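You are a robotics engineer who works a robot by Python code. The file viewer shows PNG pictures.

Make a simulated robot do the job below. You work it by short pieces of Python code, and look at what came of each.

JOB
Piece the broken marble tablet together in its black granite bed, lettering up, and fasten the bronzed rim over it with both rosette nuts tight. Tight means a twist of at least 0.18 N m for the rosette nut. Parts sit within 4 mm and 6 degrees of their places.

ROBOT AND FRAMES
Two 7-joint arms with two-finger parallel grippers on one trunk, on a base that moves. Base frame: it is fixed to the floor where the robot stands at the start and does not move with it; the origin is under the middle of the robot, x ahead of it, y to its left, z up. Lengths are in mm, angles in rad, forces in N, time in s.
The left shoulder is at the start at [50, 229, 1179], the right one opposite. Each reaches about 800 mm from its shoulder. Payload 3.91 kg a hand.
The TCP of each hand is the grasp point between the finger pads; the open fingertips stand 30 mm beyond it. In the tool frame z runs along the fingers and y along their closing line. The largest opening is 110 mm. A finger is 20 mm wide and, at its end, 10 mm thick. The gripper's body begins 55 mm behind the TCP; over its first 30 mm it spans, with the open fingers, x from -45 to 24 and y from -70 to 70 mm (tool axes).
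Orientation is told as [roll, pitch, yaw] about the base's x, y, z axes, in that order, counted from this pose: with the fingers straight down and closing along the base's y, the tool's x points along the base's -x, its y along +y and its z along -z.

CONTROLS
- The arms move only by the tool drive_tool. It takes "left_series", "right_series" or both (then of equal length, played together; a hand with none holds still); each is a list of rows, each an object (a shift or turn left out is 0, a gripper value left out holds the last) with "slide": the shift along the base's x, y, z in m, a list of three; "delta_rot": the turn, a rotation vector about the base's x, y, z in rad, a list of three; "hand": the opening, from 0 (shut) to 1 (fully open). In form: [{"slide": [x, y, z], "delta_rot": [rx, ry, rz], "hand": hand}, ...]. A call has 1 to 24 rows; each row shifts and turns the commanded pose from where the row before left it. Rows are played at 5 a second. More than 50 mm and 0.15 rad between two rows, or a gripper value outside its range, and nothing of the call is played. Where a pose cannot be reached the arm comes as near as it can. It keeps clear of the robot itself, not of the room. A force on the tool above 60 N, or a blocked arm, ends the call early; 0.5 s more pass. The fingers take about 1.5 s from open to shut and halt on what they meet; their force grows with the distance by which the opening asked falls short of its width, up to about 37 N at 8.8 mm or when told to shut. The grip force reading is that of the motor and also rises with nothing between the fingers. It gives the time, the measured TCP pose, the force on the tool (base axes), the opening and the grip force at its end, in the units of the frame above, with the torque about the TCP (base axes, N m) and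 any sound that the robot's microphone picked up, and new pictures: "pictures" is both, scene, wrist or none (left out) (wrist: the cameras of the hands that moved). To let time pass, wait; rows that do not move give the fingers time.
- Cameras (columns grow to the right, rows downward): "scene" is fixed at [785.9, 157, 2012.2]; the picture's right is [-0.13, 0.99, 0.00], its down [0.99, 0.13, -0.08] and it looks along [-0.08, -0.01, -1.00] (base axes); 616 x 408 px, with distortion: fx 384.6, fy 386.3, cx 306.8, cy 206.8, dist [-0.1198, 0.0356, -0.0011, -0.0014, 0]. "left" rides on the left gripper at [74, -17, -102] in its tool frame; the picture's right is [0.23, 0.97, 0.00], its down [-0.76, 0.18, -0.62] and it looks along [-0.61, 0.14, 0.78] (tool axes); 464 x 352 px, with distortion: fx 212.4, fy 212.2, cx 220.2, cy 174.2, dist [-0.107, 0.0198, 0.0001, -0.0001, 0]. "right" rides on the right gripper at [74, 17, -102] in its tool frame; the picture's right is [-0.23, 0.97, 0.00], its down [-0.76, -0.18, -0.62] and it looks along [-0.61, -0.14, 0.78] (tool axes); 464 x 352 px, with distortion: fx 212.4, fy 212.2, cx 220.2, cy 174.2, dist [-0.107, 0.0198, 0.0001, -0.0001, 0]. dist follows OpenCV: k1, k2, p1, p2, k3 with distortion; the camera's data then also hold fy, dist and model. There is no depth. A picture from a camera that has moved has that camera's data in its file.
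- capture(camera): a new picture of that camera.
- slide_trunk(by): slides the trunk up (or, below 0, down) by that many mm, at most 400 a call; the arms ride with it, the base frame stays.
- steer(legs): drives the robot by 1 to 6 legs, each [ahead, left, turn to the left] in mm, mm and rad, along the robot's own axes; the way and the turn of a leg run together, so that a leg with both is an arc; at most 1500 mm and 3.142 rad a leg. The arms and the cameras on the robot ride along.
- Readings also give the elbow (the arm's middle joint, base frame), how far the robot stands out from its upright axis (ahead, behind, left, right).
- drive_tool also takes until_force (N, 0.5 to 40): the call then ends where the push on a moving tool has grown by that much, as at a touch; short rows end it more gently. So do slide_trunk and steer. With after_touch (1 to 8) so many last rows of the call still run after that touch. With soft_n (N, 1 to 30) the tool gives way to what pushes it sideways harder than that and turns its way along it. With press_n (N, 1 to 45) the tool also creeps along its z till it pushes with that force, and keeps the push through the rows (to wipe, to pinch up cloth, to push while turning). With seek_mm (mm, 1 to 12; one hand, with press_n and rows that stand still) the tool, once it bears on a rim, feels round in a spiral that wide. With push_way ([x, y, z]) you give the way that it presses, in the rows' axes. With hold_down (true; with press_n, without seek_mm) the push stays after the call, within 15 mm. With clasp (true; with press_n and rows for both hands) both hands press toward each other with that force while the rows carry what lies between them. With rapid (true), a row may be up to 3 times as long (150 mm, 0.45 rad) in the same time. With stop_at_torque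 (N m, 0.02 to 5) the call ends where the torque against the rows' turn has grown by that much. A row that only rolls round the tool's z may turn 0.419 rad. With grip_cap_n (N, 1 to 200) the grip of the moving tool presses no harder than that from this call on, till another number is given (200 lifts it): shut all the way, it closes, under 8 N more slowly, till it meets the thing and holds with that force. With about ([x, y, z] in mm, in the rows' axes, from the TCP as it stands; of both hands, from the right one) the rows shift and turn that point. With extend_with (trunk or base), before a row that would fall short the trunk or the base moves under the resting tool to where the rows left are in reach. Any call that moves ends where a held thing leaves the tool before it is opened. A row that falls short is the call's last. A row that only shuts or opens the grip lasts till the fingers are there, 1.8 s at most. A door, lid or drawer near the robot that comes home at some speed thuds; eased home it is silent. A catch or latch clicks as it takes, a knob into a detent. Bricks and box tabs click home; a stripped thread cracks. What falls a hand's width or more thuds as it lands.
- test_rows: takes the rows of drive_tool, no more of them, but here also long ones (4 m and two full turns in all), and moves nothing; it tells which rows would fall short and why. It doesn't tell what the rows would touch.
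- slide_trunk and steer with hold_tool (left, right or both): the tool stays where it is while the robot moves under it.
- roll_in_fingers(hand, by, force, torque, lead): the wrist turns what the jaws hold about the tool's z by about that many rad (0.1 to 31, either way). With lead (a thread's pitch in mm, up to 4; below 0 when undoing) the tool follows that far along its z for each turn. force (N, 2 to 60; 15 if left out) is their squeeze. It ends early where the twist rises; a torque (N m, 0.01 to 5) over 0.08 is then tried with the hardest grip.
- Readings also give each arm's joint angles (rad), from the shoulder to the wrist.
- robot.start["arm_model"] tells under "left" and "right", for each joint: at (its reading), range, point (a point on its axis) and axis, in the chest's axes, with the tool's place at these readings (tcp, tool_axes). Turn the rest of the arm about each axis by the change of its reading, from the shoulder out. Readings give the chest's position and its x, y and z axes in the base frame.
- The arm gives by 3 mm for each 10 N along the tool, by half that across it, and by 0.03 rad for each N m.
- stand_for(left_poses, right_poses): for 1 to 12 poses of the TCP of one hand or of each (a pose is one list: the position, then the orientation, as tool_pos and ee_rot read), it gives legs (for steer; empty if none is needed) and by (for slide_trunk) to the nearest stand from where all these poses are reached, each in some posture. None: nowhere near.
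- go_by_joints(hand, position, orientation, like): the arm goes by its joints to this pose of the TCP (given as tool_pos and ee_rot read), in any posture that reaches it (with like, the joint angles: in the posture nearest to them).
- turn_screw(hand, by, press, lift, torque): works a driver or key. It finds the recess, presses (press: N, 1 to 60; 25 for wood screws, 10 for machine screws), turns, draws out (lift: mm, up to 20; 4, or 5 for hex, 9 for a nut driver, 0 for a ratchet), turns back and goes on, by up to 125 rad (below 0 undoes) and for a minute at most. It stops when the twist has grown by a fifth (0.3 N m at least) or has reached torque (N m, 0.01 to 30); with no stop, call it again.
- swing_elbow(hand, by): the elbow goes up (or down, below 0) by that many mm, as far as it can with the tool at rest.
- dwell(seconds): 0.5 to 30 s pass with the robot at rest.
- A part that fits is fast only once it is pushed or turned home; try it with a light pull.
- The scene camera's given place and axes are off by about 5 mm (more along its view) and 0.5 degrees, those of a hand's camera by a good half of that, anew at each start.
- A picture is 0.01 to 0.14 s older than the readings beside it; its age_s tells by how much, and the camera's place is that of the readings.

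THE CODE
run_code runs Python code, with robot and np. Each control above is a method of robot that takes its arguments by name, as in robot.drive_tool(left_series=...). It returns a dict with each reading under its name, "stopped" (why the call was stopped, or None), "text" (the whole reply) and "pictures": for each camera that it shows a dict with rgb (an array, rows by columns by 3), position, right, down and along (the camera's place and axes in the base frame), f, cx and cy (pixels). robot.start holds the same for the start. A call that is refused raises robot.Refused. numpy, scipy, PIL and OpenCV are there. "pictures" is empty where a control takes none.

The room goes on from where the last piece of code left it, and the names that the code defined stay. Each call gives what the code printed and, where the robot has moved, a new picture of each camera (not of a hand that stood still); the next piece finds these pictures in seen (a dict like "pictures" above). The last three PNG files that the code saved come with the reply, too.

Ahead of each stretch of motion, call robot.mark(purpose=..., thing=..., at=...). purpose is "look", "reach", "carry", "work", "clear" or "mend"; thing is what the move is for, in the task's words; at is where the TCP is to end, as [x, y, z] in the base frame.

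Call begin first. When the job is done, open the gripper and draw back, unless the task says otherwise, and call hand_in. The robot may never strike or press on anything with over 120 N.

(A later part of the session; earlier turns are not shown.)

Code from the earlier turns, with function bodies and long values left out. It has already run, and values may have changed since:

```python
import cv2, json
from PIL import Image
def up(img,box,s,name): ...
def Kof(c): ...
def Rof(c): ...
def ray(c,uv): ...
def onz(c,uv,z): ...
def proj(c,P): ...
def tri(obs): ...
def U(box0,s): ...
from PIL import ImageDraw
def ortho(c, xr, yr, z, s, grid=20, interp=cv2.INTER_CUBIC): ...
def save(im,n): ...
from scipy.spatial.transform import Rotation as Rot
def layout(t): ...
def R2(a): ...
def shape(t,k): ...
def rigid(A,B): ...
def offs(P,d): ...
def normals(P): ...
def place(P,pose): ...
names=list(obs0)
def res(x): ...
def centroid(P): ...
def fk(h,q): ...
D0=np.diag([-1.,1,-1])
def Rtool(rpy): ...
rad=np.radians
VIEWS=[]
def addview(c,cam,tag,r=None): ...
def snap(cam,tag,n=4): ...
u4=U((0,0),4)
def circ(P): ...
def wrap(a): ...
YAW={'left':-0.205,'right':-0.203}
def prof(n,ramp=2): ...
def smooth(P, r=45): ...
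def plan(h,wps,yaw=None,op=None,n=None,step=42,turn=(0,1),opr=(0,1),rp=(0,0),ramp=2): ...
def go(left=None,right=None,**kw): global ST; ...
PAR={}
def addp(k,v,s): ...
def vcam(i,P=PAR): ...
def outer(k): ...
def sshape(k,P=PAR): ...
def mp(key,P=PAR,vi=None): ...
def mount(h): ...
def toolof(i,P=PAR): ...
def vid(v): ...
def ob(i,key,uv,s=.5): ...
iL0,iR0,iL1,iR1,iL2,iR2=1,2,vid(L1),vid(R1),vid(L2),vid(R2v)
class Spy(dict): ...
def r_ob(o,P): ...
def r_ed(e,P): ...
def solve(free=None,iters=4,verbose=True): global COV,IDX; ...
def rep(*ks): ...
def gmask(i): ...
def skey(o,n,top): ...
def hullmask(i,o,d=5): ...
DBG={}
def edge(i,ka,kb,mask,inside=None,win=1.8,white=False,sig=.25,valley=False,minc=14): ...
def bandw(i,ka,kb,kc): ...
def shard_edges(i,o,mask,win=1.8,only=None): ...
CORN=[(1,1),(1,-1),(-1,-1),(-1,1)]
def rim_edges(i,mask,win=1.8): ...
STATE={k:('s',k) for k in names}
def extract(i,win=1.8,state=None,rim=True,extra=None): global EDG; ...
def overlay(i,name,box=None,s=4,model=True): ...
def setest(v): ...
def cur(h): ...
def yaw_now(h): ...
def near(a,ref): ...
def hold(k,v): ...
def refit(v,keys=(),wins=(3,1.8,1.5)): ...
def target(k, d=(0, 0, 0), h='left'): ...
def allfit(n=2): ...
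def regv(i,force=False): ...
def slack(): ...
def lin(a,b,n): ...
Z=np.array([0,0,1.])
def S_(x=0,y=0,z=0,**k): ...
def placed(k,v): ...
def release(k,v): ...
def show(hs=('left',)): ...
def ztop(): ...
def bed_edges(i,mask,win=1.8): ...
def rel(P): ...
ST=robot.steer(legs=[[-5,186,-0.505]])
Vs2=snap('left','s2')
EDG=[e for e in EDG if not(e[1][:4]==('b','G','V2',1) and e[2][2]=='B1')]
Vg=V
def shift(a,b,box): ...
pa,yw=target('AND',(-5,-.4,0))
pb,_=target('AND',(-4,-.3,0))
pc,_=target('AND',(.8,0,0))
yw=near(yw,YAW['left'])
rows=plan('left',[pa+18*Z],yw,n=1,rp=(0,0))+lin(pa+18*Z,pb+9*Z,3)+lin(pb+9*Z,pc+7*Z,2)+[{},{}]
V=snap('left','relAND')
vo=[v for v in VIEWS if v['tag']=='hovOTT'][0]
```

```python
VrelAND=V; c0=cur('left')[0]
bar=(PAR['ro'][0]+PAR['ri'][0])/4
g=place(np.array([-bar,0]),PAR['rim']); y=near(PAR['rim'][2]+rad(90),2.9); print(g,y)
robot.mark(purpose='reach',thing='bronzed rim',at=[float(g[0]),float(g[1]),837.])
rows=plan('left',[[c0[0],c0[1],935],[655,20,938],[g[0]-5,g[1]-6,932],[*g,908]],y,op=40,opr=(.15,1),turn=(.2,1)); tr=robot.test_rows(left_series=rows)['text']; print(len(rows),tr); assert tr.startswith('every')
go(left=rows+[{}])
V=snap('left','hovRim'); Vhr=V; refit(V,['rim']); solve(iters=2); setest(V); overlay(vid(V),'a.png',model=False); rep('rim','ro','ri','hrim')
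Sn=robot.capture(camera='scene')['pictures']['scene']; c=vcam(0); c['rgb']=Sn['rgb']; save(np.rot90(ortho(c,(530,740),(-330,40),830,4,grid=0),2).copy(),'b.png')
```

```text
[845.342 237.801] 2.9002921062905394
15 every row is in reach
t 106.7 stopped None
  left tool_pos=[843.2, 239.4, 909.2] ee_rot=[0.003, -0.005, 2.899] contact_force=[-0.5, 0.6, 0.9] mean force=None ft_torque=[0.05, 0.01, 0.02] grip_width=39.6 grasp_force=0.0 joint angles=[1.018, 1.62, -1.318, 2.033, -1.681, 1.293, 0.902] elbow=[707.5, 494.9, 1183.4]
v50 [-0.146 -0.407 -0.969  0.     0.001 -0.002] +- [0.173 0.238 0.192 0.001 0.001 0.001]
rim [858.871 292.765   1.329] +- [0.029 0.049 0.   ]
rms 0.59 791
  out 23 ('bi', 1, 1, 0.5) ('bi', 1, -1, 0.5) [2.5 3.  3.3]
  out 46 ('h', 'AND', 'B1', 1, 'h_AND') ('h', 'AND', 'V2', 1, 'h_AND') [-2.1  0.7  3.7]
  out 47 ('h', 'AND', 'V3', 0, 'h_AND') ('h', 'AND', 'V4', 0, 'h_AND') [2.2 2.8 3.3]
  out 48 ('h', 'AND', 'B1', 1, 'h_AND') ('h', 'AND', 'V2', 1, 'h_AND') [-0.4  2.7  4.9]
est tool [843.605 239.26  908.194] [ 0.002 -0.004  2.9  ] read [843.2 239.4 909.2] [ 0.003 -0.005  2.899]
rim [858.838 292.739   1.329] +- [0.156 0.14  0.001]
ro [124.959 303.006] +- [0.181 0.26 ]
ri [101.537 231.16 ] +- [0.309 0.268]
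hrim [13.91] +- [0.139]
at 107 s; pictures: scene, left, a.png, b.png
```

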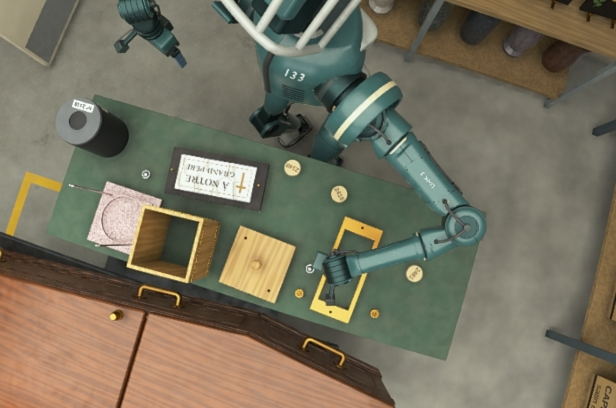

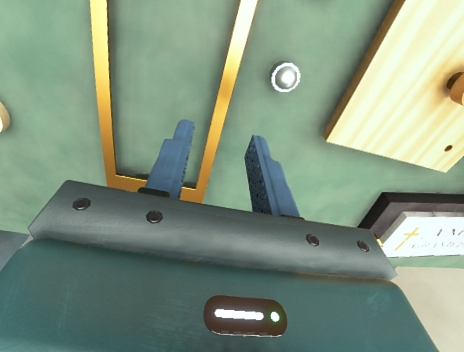

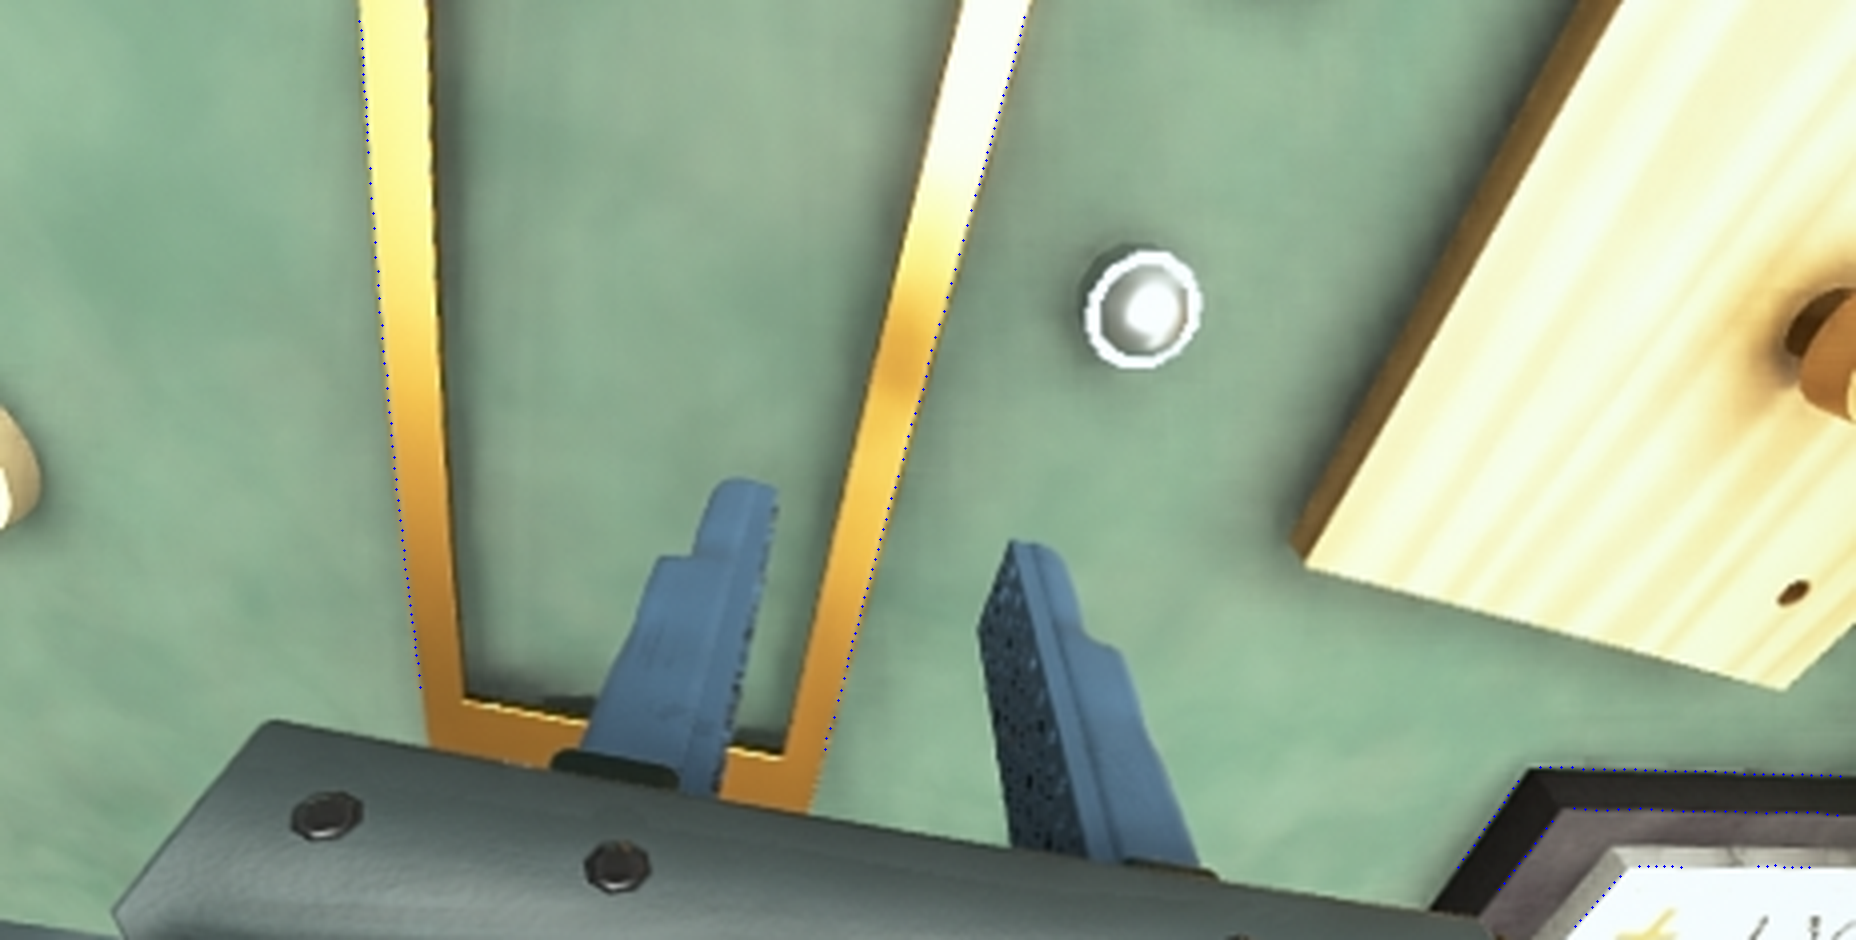

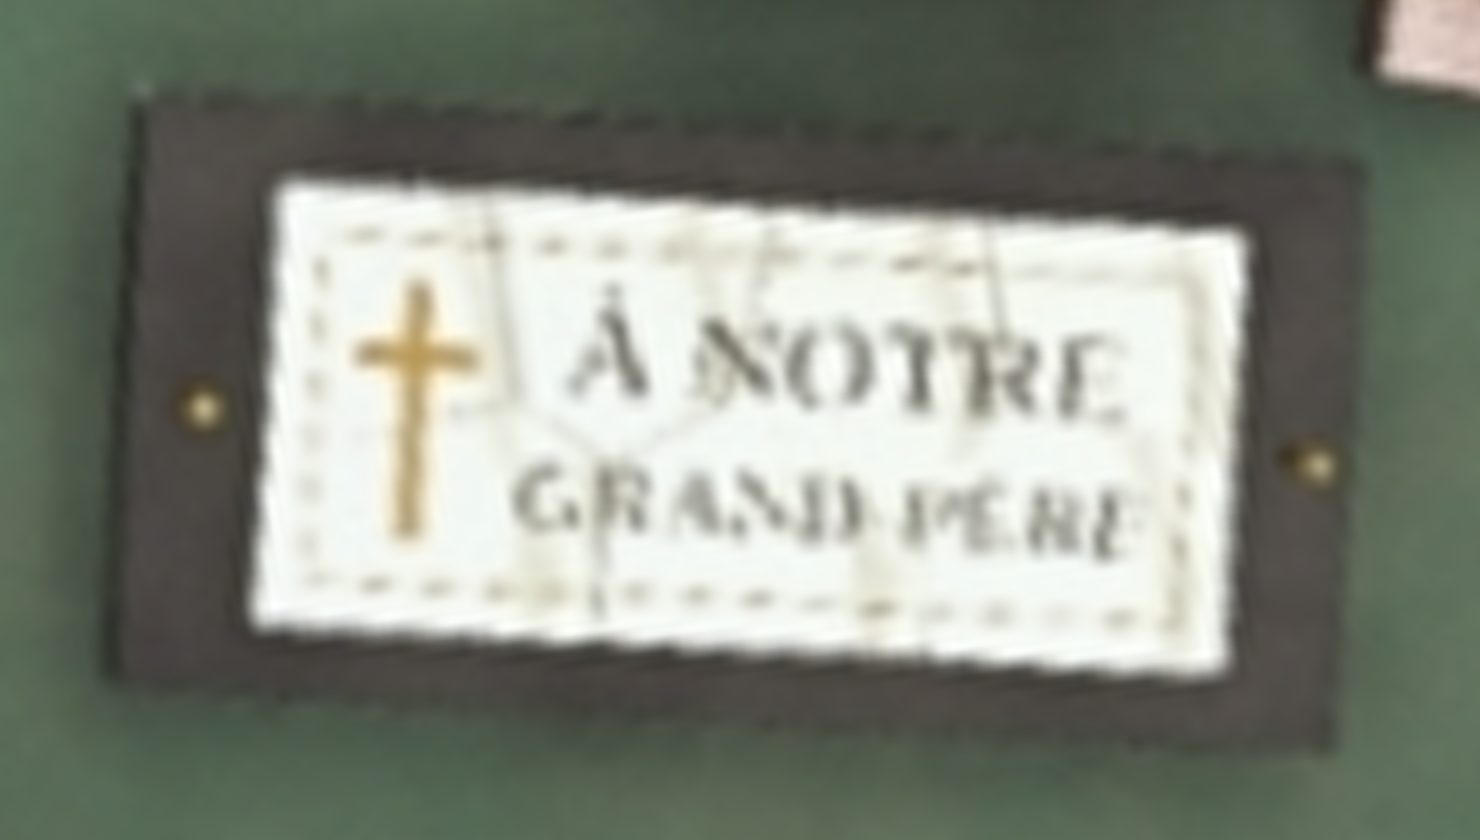

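```python
EDG=[e for e in EDG if not((e[0] in(46,47,48) and e[1][:2]==('h','AND') and (e[1][2]=='B1' or e[1][3]==0)) or (e[0]==23 and e[1]==('bi',1,1,.5)))]
i=vid(Vhr); addp('lc',[812,127,818],20); addp('sn',[874,180,812],20)
ob(i,('ri',1,1,1),u4(463,702),.5); ob(i,('ri',-1,1,1),u4(782,761),.5); ob(i,('f','lc'),u4(1307,567),.4); ob(i,('f','lh1'),u4(1794,592),.4); ob(i,('f','sn'),u4(1142,310),.3)
ob(vid(Vs2),('f','lc'),u4(1389,309),.4); ob(vid(Vs2),('f','sn'),u4(1086,346),.3); ob(iL1,('f','lc'),u4(827,337),.5); ob(iL1,('f','sn'),u4(948,483),.4)
solve(iters=3); setest(Vhr); rep('rim','lc','sn')
g=place(np.array([-bar,0]),PAR['rim']); y=near(PAR['rim'][2]+rad(90),2.9); zr=PAR['zt'][0]+PAR['hrim'][0]
go(left=plan('left',[[*g,870],[*g,zr+25]],y,step=28,op=30)+[{}])
Vpre=snap('left','preRim'); refit(Vpre); setest(Vpre); overlay(vid(Vpre),'a.png',model=False)
go(left=[{'hand':0}])
RIM_ON_TABLE=False
Vgr=snap('left','gripRim'); Vgr['rim']=False
assert 8<ST['left_grip_width']<13
robot.mark(purpose='carry',thing='bronzed rim',at=[575.3,-144.4,862])
go(left=[S_(0,0,5),S_(0,0,10),S_(0,0,10),{},{}])
Vli=snap('left','liftRim'); Vli['rim']=False
up(Vgr['rgb'],(0,0,464,235),4,'b.png'); up(Vli['rgb'],(0,0,464,235),4,'c.png')
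```

```text
rms 0.54 793
  out 20 ('bi', 1, 1, 0.5) ('bi', 1, -1, 0.5) [2.6 2.7 2.7]
  out 45 ('h', 'AND', 'B1', 1, 'h_AND') ('h', 'AND', 'V2', 1, 'h_AND') [-2.3  0.5  3.7]
est tool [843.701 239.247 908.196] [ 0.002 -0.003  2.9  ] read [843.2 239.4 909.2] [ 0.003 -0.005  2.899]
rim [858.853 292.73    1.329] +- [0.15  0.14  0.001]
lc [809.679 128.529 820.589] +- [0.46  0.371 0.803]
sn [870.34  180.27  810.536] +- [0.305 0.26  0.784]
t 107.8 stopped None
  left tool_pos=[847.6, 237.2, 835.8] ee_rot=[-0.003, 0.0, 2.902] contact_force=[-0.2, -0.5, 0.0] mean force=None ft_torque=[0.0, 0.01, 0.0] grip_width=29.8 grasp_force=0.1 joint angles=[0.901, 1.52, -1.401, 1.932, -1.796, 1.121, 0.932] elbow=[722.5, 476.2, 1162.0]
v51 [ 0.307  0.423 -0.269 -0.    -0.001 -0.002] +- [0.108 0.222 0.179 0.001 0.001 0.001]
est tool [846.49  237.549 836.199] [-0.002  0.001  2.9  ] read [847.6 237.2 835.8] [-0.003  0.     2.902]
t 108.6 stopped None
  left tool_pos=[846.5, 237.2, 836.9] ee_rot=[-0.005, 0.0, 2.902] contact_force=[0.9, 1.7, 0.7] mean force=[0.31, 0.73, -0.21] ft_torque=[0.07, 0.18, -0.06] grip_width=12.6 grasp_force=37.0 joint angles=[0.901, 1.517, -1.4, 1.93, -1.798, 1.122, 0.932] elbow=[724.8, 477.0, 1158.5]
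t 109.7 stopped None
  left tool_pos=[846.4, 237.0, 862.4] ee_rot=[0.004, 0.0, 2.898] contact_force=[0.3, 0.7, -3.4] mean force=[-0.09, 0.07, -3.44] ft_torque=[-0.21, 0.05, -0.01] grip_width=12.6 grasp_force=36.7 joint angles=[0.93, 1.557, -1.36, 1.974, -1.754, 1.178, 0.92] elbow=[718.2, 484.0, 1168.5]
at 110 s; pictures: scene, left, a.png, b.png, c.png
```

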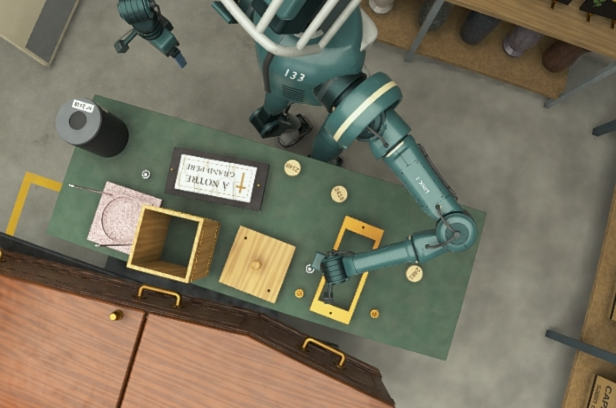

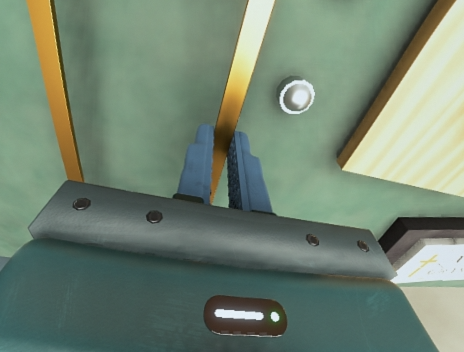

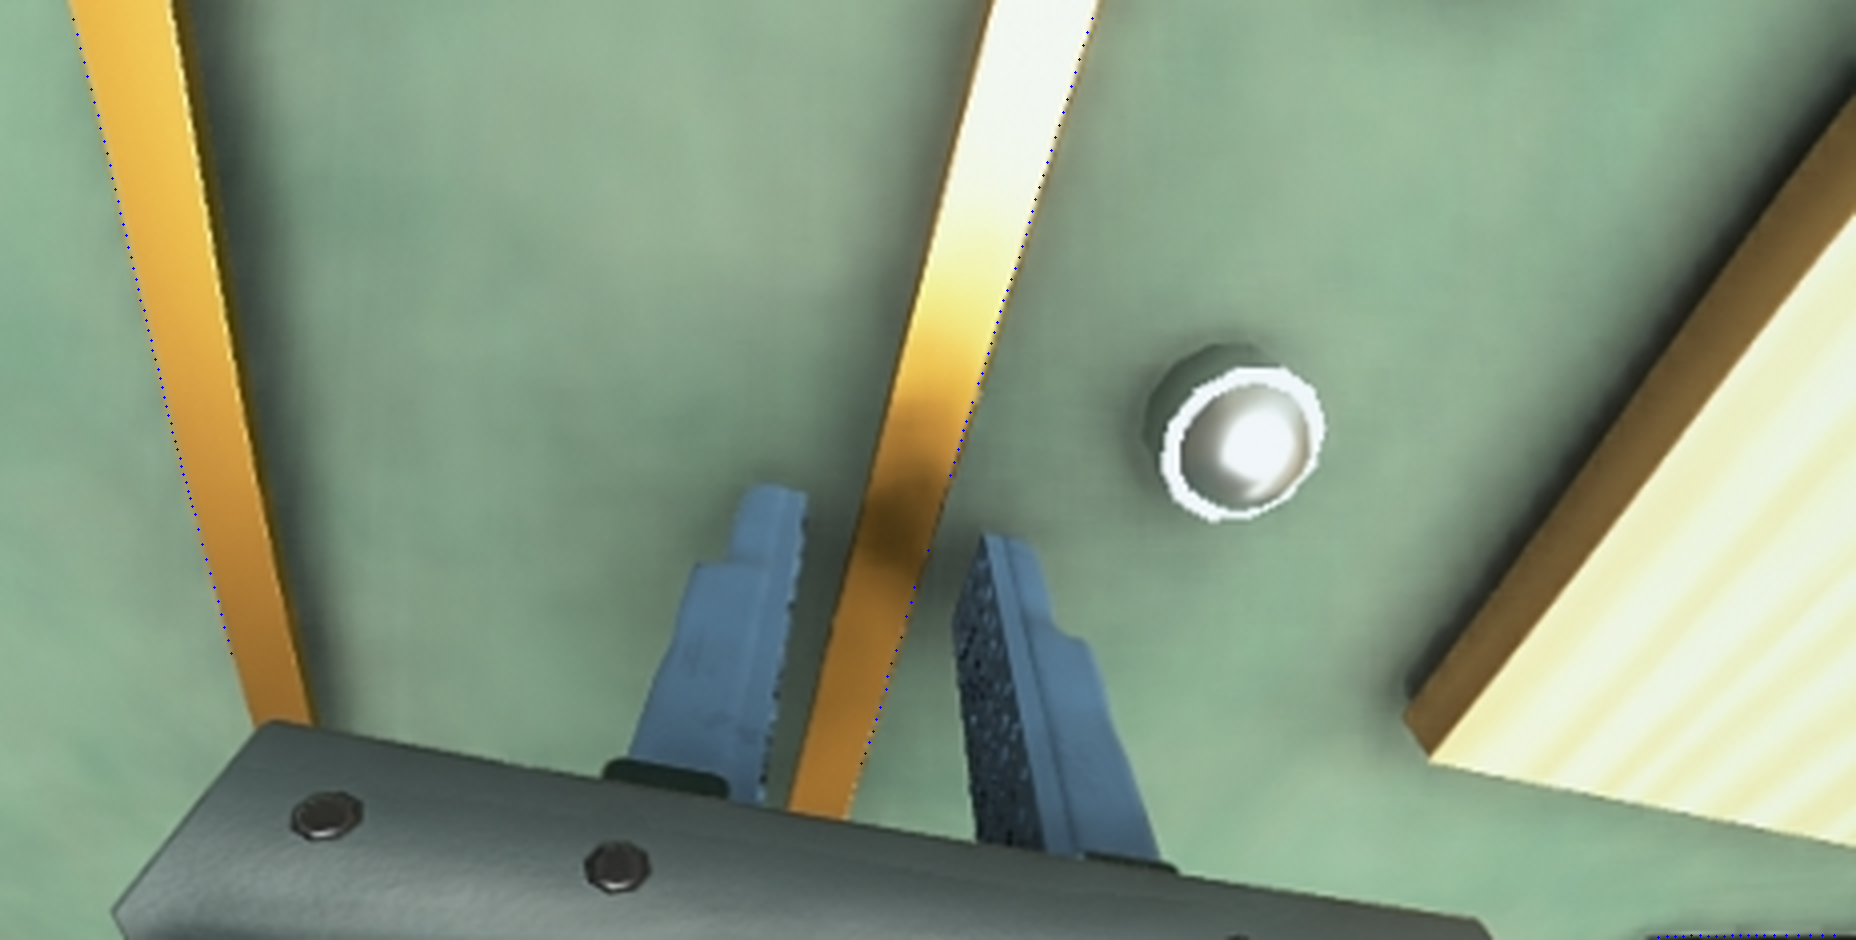

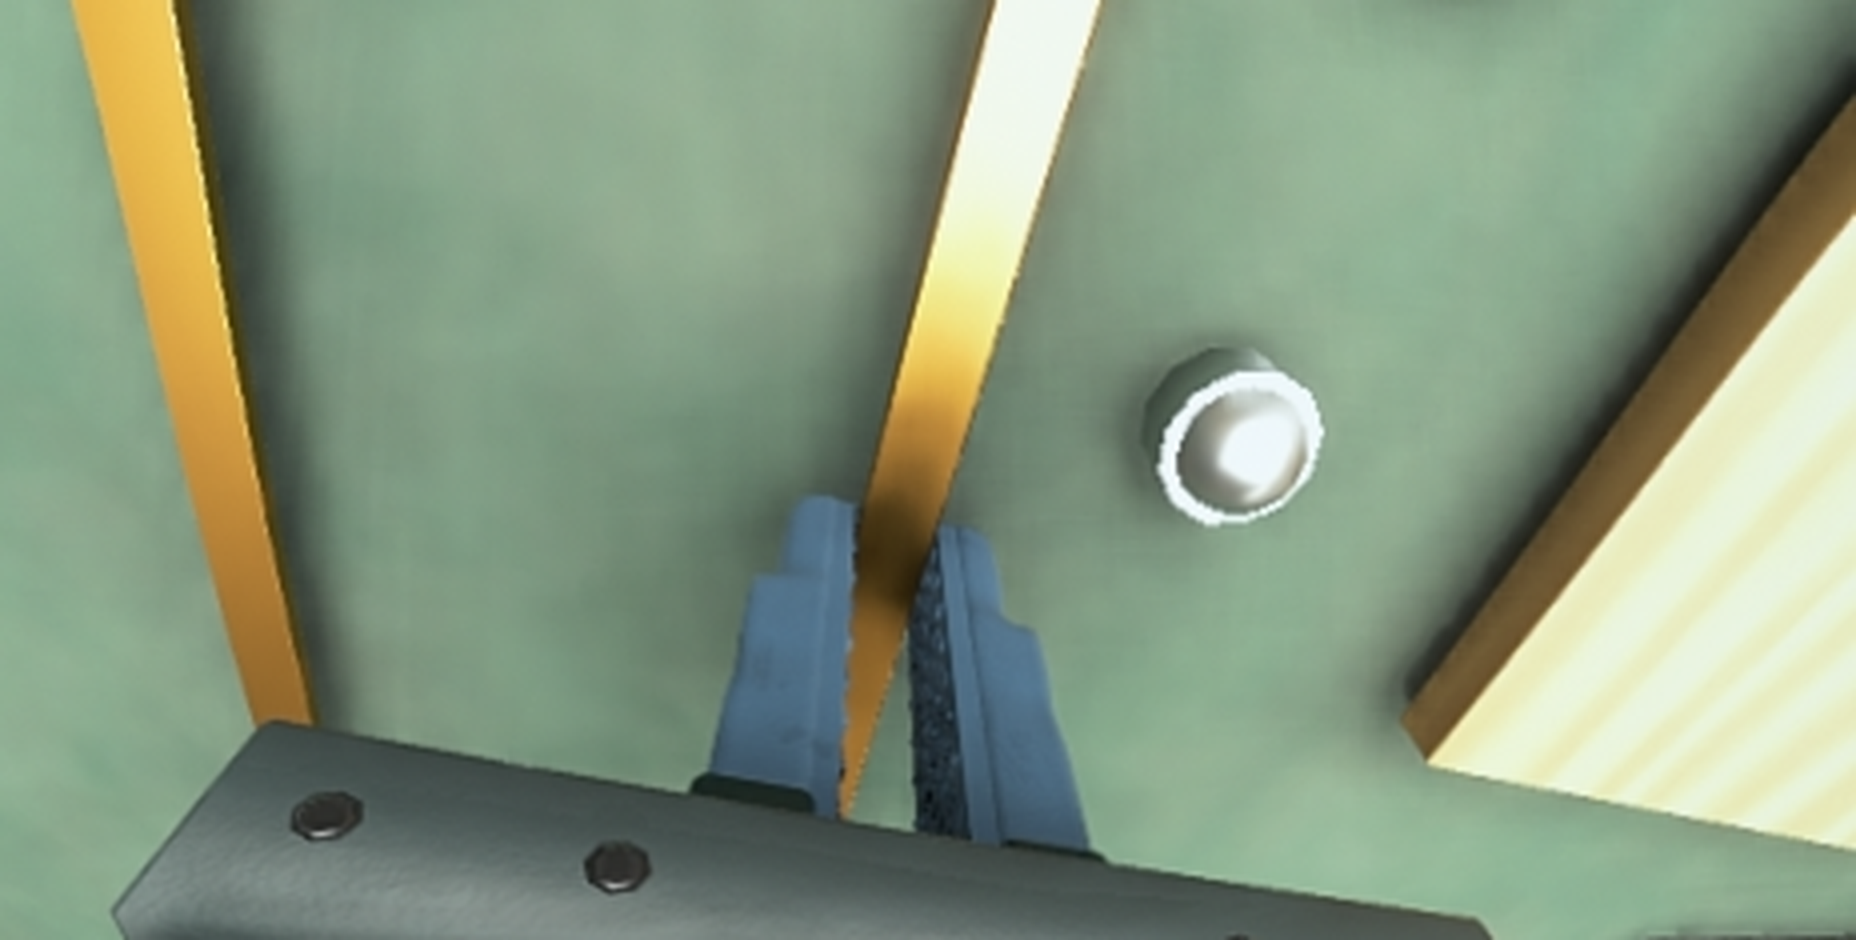

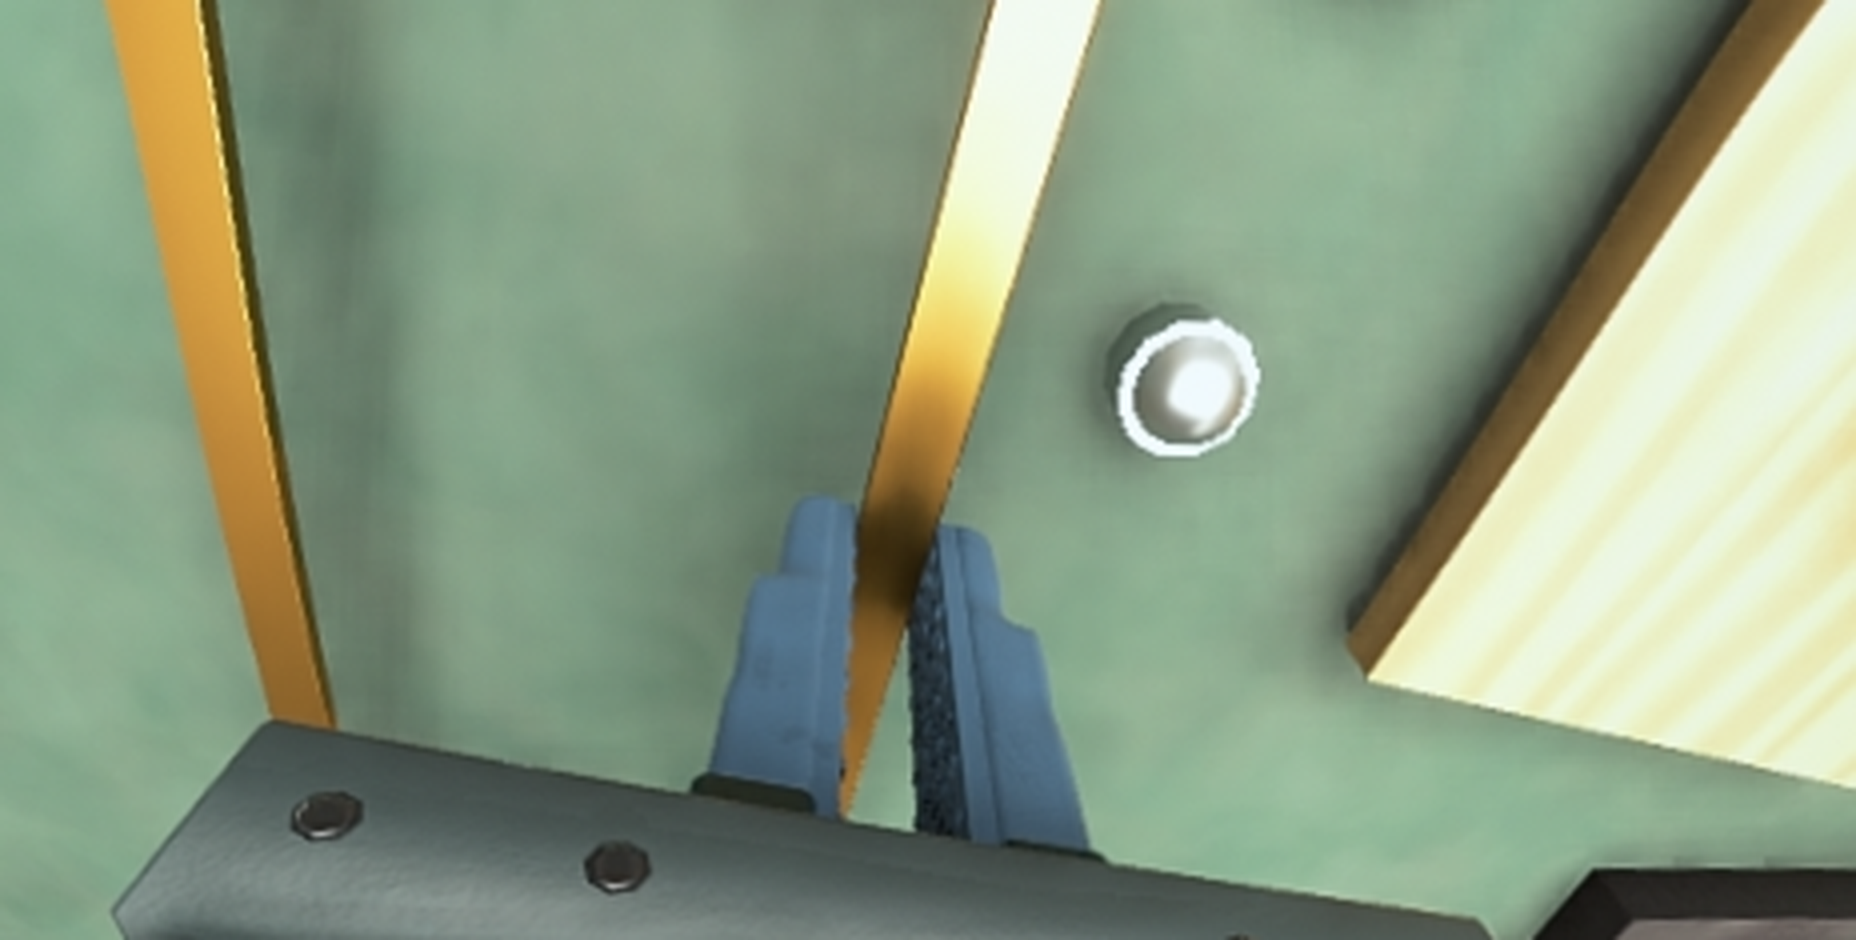

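```python
Vli2=snap('left','liftRim2',1); Vli2['rim']=False
mp0=mp
def mp(key,P=PAR,vi=None):
    if key[0]=='R':   # ('R',kind,a,b,posekey)
        xy=P[key[1]]/2*key[2:4] if key[1] in('ro','ri') else np.array([0,P['sp'][0]/2*key[3]])
        return rimpt(np.r_[xy,-P['hrim'][0]*key[2] if key[1]=='hole' else 0],P[key[4]],*toolof(vi,P))
    return mp0(key,P,vi)
def rimpt(l,q,p,R):
    l=Rot.from_euler('xyz',[q[4],q[5],q[2]]).apply(np.array(l,float)+[bar,0,0])+[q[0],q[1],q[3]]
    return p+l@(R@D0).T
def fitrim(v,key,q0,sig,wins,free_view=False):
    global EDG
    i=vid(v); regv(i); addp(key,q0,sig); m=gmask(i)
    for w in wins:
        EDG=[e for e in EDG if not(e[0]==i and e[1][0]=='R')]
        for a in(1,-1): edge(i,('R','ro',a,1,key),('R','ro',a,-1,key),m,None,w,white=True)
        solve([key],3,False)
    print(key,PAR[key].round(4).tolist(),sum(e[0]==i and e[1][0]=='R' for e in EDG)); return PAR[key].copy()
for v,a,b in((Vpre,(1430,759),(1243,444)),(Vgr,(1427,762),(1240,448)),(Vli,(1369,679),(1188,389))):
    ob(vid(v),('f','lc'),u4(*a),.4); ob(vid(v),('f','sn'),u4(*b),.3)
    if v is not Vpre: extract(vid(v),2,rim=False)
solve(['lc','sn']+['v%d'%vid(v) for v in(Vhr,Vpre,Vgr,Vli)],3,False)
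p,R=toolof(vid(Vgr)); Rd=R@D0; print(p)
c=Rd.T@(np.r_[place(np.array([-bar,0]),PAR['rim']),zr]-p); e=Rot.from_matrix(Rd.T@Rot.from_euler('z',PAR['rim'][2]).as_matrix()).as_euler('xyz')
q0=np.array([c[0],c[1],e[2],c[2],e[0],e[1]]); print(q0)
qg=fitrim(Vgr,'r_g',q0,[.01,1,.02,.3,.002,.002],(2.5,1.6))
qq=qg.copy(); qq[5]+=.05
ql=fitrim(Vli,'r_l',qq,[.01,.2,.003,.3,.003,.1],(4,2,1.6))
ql2=fitrim(Vli2,'r_l2',ql,[.01,.2,.003,.3,.003,.1],(4,2,1.6))
print(robot.capture(camera='left')['text'])
```

```text
[846.695 237.117 836.198]
[  1.49   -0.201  -1.571 -23.596  -0.      0.004]
r_g [1.4896, 0.2354, -1.5717, -23.5522, -0.0002, 0.0036] 2
r_l [1.4896, 0.173, -1.5714, -23.579, 0.0011, 0.0479] 2
r_l2 [1.4896, 0.1825, -1.5714, -23.5748, 0.0017, 0.0477] 2
taken
at 110 s; pictures: none, as the robot has not moved
```

```python
def rimtarget(q,ztop_,d=(0,0)):
    Rd=Rot.from_euler('z',PAR['bed'][2]).as_matrix()@Rot.from_euler('xyz',[q[4],q[5],q[2]]).as_matrix().T
    return np.r_[place(np.array([-bar+d[0],d[1]]),PAR['bed']),ztop_]-Rd@[q[0],q[1],q[3]],Rot.from_matrix(Rd).as_euler('xyz')
setest(Vli); zs=PAR['zt'][0]+PAR['hs'][0]
p,e=rimtarget(ql,zs+9+13.9); print(p,e); c0=cur('left')[0]
rows=plan('left',[[c0[0]-3,c0[1],935],[622,62,935],[p[0],p[1]+6,925],p],e[2],rp=e[:2],turn=(.06,.62),step=36)
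def sweep(rows,h,fn):
    p,rpy=cur(h); R=Rtool(rpy); out=[]
    for r in rows:
        p=p+np.array(r.get('slide',[0,0,0]))*1000; R=Rot.from_rotvec(r.get('delta_rot',[0,0,0])).as_matrix()@R; out.append(fn(p,R))
    return out
box=np.array([(747,-284),(765,-112),(940,-131),(922,-303)],np.float32)
outl=np.array([(a,b,-14) for a in np.linspace(-63,63,8) for b in np.linspace(-152,152,20)])
cl=sweep(rows,'left',lambda p,R:min(-cv2.pointPolygonTest(box,(float(x),float(y)),True) for x,y,z in rimpt(outl,ql,p,R)))
print(np.round(cl)); tr=robot.test_rows(left_series=rows)['text']; print(len(rows),tr); assert tr.startswith('every') and min(cl)>28
go(left=(rows+[{},{}])[:24])
V=snap('left','overRim'); V['rim']=False
qo=fitrim(V,'r_o',ql,[.01,.4,.005,.3,.01,.1],(4,2,1.6))
up(V['rgb'],(0,0,464,235),4,'a.png')
Vr=snap('right','seeRim'); Vr['rim']=False; up(Vr['rgb'],(0,0,160,160),6,'b.png')
```

```text
est tool [846.545 236.942 862.606] [0.003 0.001 2.899] read [846.4 237.  862.4] [0.004 0.    2.898]
[ 574.271 -145.747  888.863] [-0.048  0.001  1.515]
[329. 328. 299. 257. 215. 174. 136. 101.  84.  62.  26.  37.  41.  46.  50.  54.  59.  60.  60.]
19 every row is in reach
Traceback (most recent call last):
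  File "code44", line 16, in <module>
    print(np.round(cl)); tr=robot.test_rows(left_series=rows)['text']; print(len(rows),tr); assert tr.startswith('every') and min(cl)>28
                                                                                                   ^^^^^^^^^^^^^^^^^^^^^^^^^^^^^^^^^^^^^
AssertionError
at 110 s; pictures: scene
```

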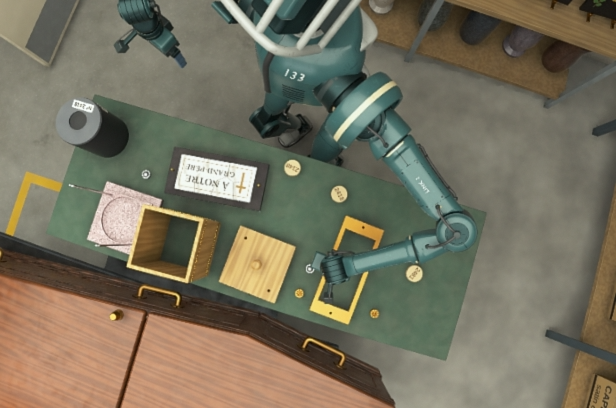

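```python
rows=plan('left',[[c0[0]-3,c0[1],932],[606,62,930],[p[0],p[1]+6,922],p],e[2],rp=e[:2],turn=(.05,.6),step=36)
cl=sweep(rows,'left',lambda p,R:min(-cv2.pointPolygonTest(box,(float(x),float(y)),True) for x,y,z in rimpt(outl,ql,p,R)))
print(np.round(cl)); tr=robot.test_rows(left_series=rows)['text']; print(len(rows),tr); assert tr.startswith('every') and min(cl)>33
go(left=(rows+[{},{}])[:24])
V=snap('left','overRim'); V['rim']=False
qo=fitrim(V,'r_o',ql,[.01,.4,.005,.3,.01,.1],(4,2,1.6))
up(V['rgb'],(0,0,464,235),4,'a.png')
Vr=snap('right','seeRim'); Vr['rim']=False; up(Vr['rgb'],(0,0,160,160),6,'b.png')
```

```text
[329. 326. 298. 259. 219. 181. 146. 112.  94.  77.  48.  43.  50.  52.  54.  56.  57.  59.  60.  60.]
20 every row is in reach
t 114.2 stopped None
  left tool_pos=[575.4, -146.7, 889.3] ee_rot=[-0.048, 0.001, 1.52] contact_force=[-0.2, 0.9, -3.4] mean force=[-0.09, -0.27, -3.66] ft_torque=[0.0, 0.21, 0.02] grip_width=12.6 grasp_force=36.9 joint angles=[1.199, 0.171, -1.508, 1.735, -1.974, 1.653, 0.63] elbow=[739.5, 99.1, 1071.7]
r_o [1.4896, -0.1594, -1.5718, -23.617, -0.0016, 0.0761] 2
at 114 s; pictures: scene, left, a.png, b.png
```

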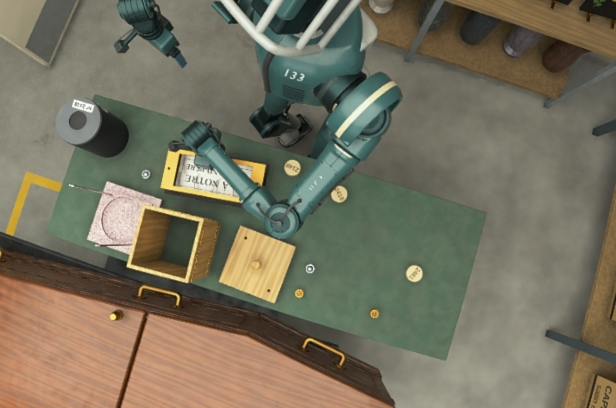

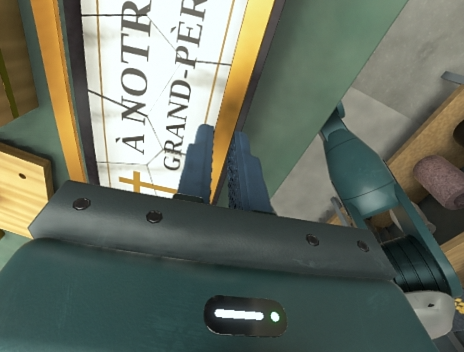

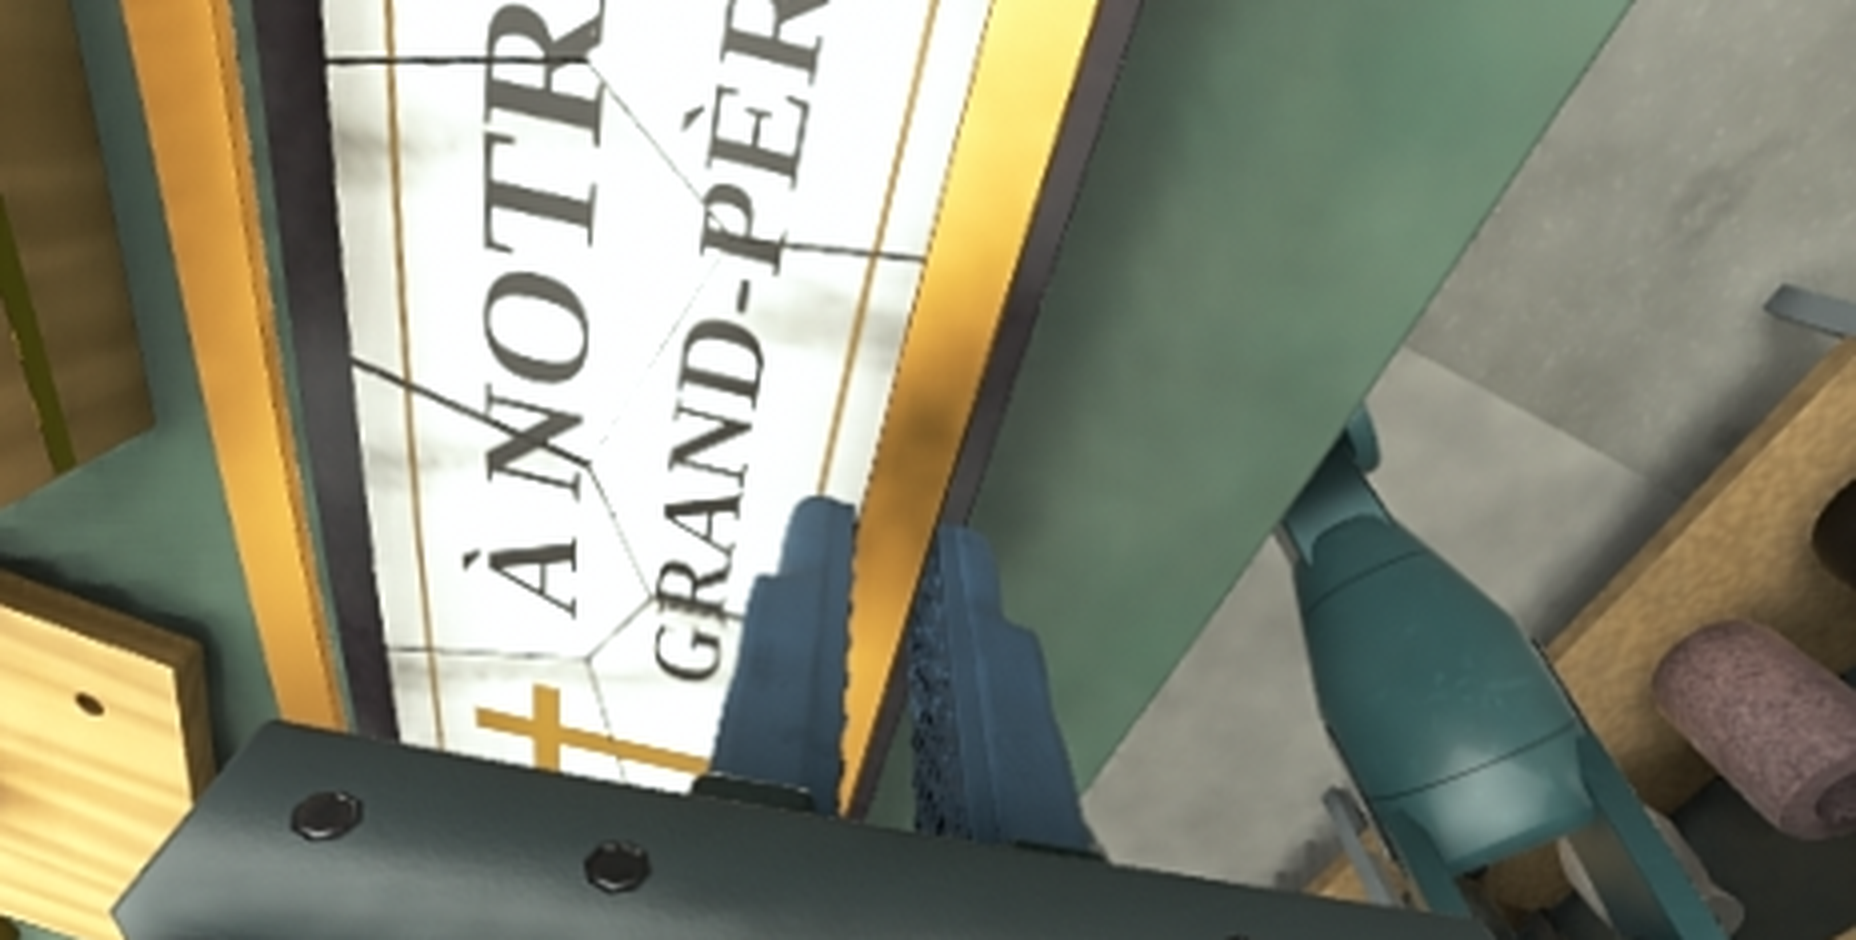

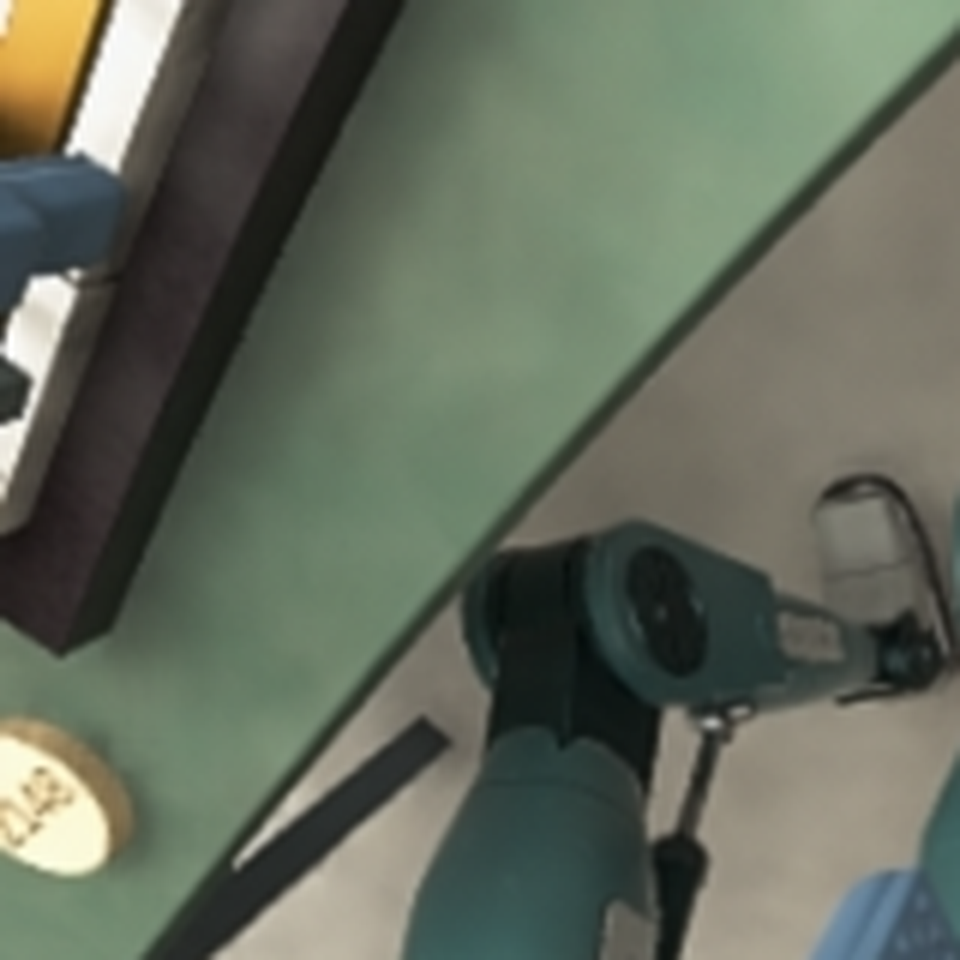

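```python
mp1=mp
def mp(key,P=PAR,vi=None):
    if key[0]=='seam': return (mp0(('b',key[1],key[3],1,'b_'+key[1]),P)+mp0(('b',key[2],key[3],1,'b_'+key[2]),P))/2
    return mp1(key,P,vi)
SEAMS=[('OTT','RE','T3','V5'),('A','OTT','T2','V3'),('X','A','T1','V1'),('AND','ERE','V4','B2'),('A','AND','V2','V3'),('OTT','ERE','V4','V5'),('A','G','V1','V2')]
def regbed(v,q,wins=(2.5,1.6)):
    global EDG
    i=vid(v); regv(i); v['state']=dict(STATE)
    for w in wins:
        EDG=[e for e in EDG if e[0]!=i or e[1][0]=='R']; DBG[i]=[]; m=gmask(i); c=vcam(i)
        if q is not None:
            for s in(1,-1):
                P=[(s*48,b,-4) for b in np.linspace(-95,115,15)]+[(s*64,b,0) for b in np.linspace(115,-95,15)]
                cv2.fillPoly(m,[proj(c,rimpt(P,q,*toolof(i))).round().astype(np.int32)],1)
        m=cv2.dilate(m,np.ones((3,3),np.uint8))
        for a,b,n1,n2 in SEAMS: edge(i,('seam',a,b,n1),('seam',a,b,n2),m,None,w,valley=True,sig=.35)
        for k in names: shard_edges(i,STATE[k],m,w,only=lambda a,b:a[0]!='V' and b[0]!='V')
        for s in(1,-1): edge(i,('bo',s,1,1),('bo',s,-1,1),m,None,w,minc=8)
        solve(['v%d'%i],3,False)
    print([(e[1][:3],r_ed(e,PAR).round(1).tolist()) for e in EDG if e[0]==i]); setest(v)
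def holes(v,q):
    out=[]
    for s in(1,-1):
        P=rimpt([0,s*PAR['sp'][0]/2,-13.9],q,*toolof(vid(v))); d=P-mp(('st',s)); out.append(np.r_[d[:2]@R2(PAR['bed'][2]),d[2]])
    print('hole bottoms from stud tops',np.round(out,2).tolist()); return np.array(out)
regbed(V,qo); holes(V,qo); overlay(vid(V),'a.png',model=False)
Sn=robot.capture(camera='scene')['pictures']['scene']; c=vcam(0); c['rgb']=Sn['rgb']
I=Image.fromarray(c['rgb'][135:220,150:280]).resize((1300,850),Image.LANCZOS); d=ImageDraw.Draw(I)
for l in [(0,138,0),(0,-138,0)]+[(a*62.5,b*151.5,0) for a,b in CORN]+[(a*50,b*115.5,0) for a,b in CORN]:
    u=(proj(c,rimpt(l,qo,*toolof(vid(V))))[0]-[150,135]+.5)*10-.5; d.ellipse((u[0]-2,u[1]-2,u[0]+2,u[1]+2),fill=(0,0,255))
I.save('b.png')
V2=snap('left','overRim2',1); V2['rim']=False; qo2=fitrim(V2,'r_o2',qo,[.01,.4,.005,.3,.01,.1],(3,1.6))
```

```text
[(('R', 'ro', 1), [0.1, 0.0, 0.0, -0.0, -0.0]), (('R', 'ro', -1), [-0.3, -0.1, -0.1, 0.0, 0.1]), (('seam', 'OTT', 'RE'), [-0.2, -0.2, -0.1, -0.1]), (('seam', 'A', 'OTT'), [-0.1, -0.1, -0.1, -0.2]), (('seam', 'X', 'A'), [0.5, 0.4, 0.3]), (('seam', 'AND', 'ERE'), [0.6, 0.4, 0.1]), (('seam', 'A', 'AND'), [-0.7, -0.4, -0.0]), (('seam', 'OTT', 'ERE'), [0.4, 0.3, 0.2]), (('seam', 'A', 'G'), [-0.3, -0.0]), (('b', 'A', 'T1'), [-0.5, -0.3, -0.0, 0.2]), (('b', 'OTT', 'T2'), [0.7, 0.4, 0.1, -0.2]), (('b', 'RE', 'T3'), [-0.3, 0.0]), (('bo', 1, 1), [-0.0, 0.2, 0.4, 0.6]), (('bo', -1, 1), [2.5, 1.1, -0.4, -1.5, -2.8])]
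est tool [ 574.673 -146.745  889.517] [-0.048  0.003  1.519] read [ 575.4 -146.7  889.3] [-0.048  0.001  1.52 ]
hole bottoms from stud tops [[-0.07, -0.89, 7.47], [0.84, -0.89, 8.64]]
r_o2 [1.4896, -0.1879, -1.5722, -23.6201, -0.0022, 0.0765] 2
at 114 s; pictures: a.png, b.png
```

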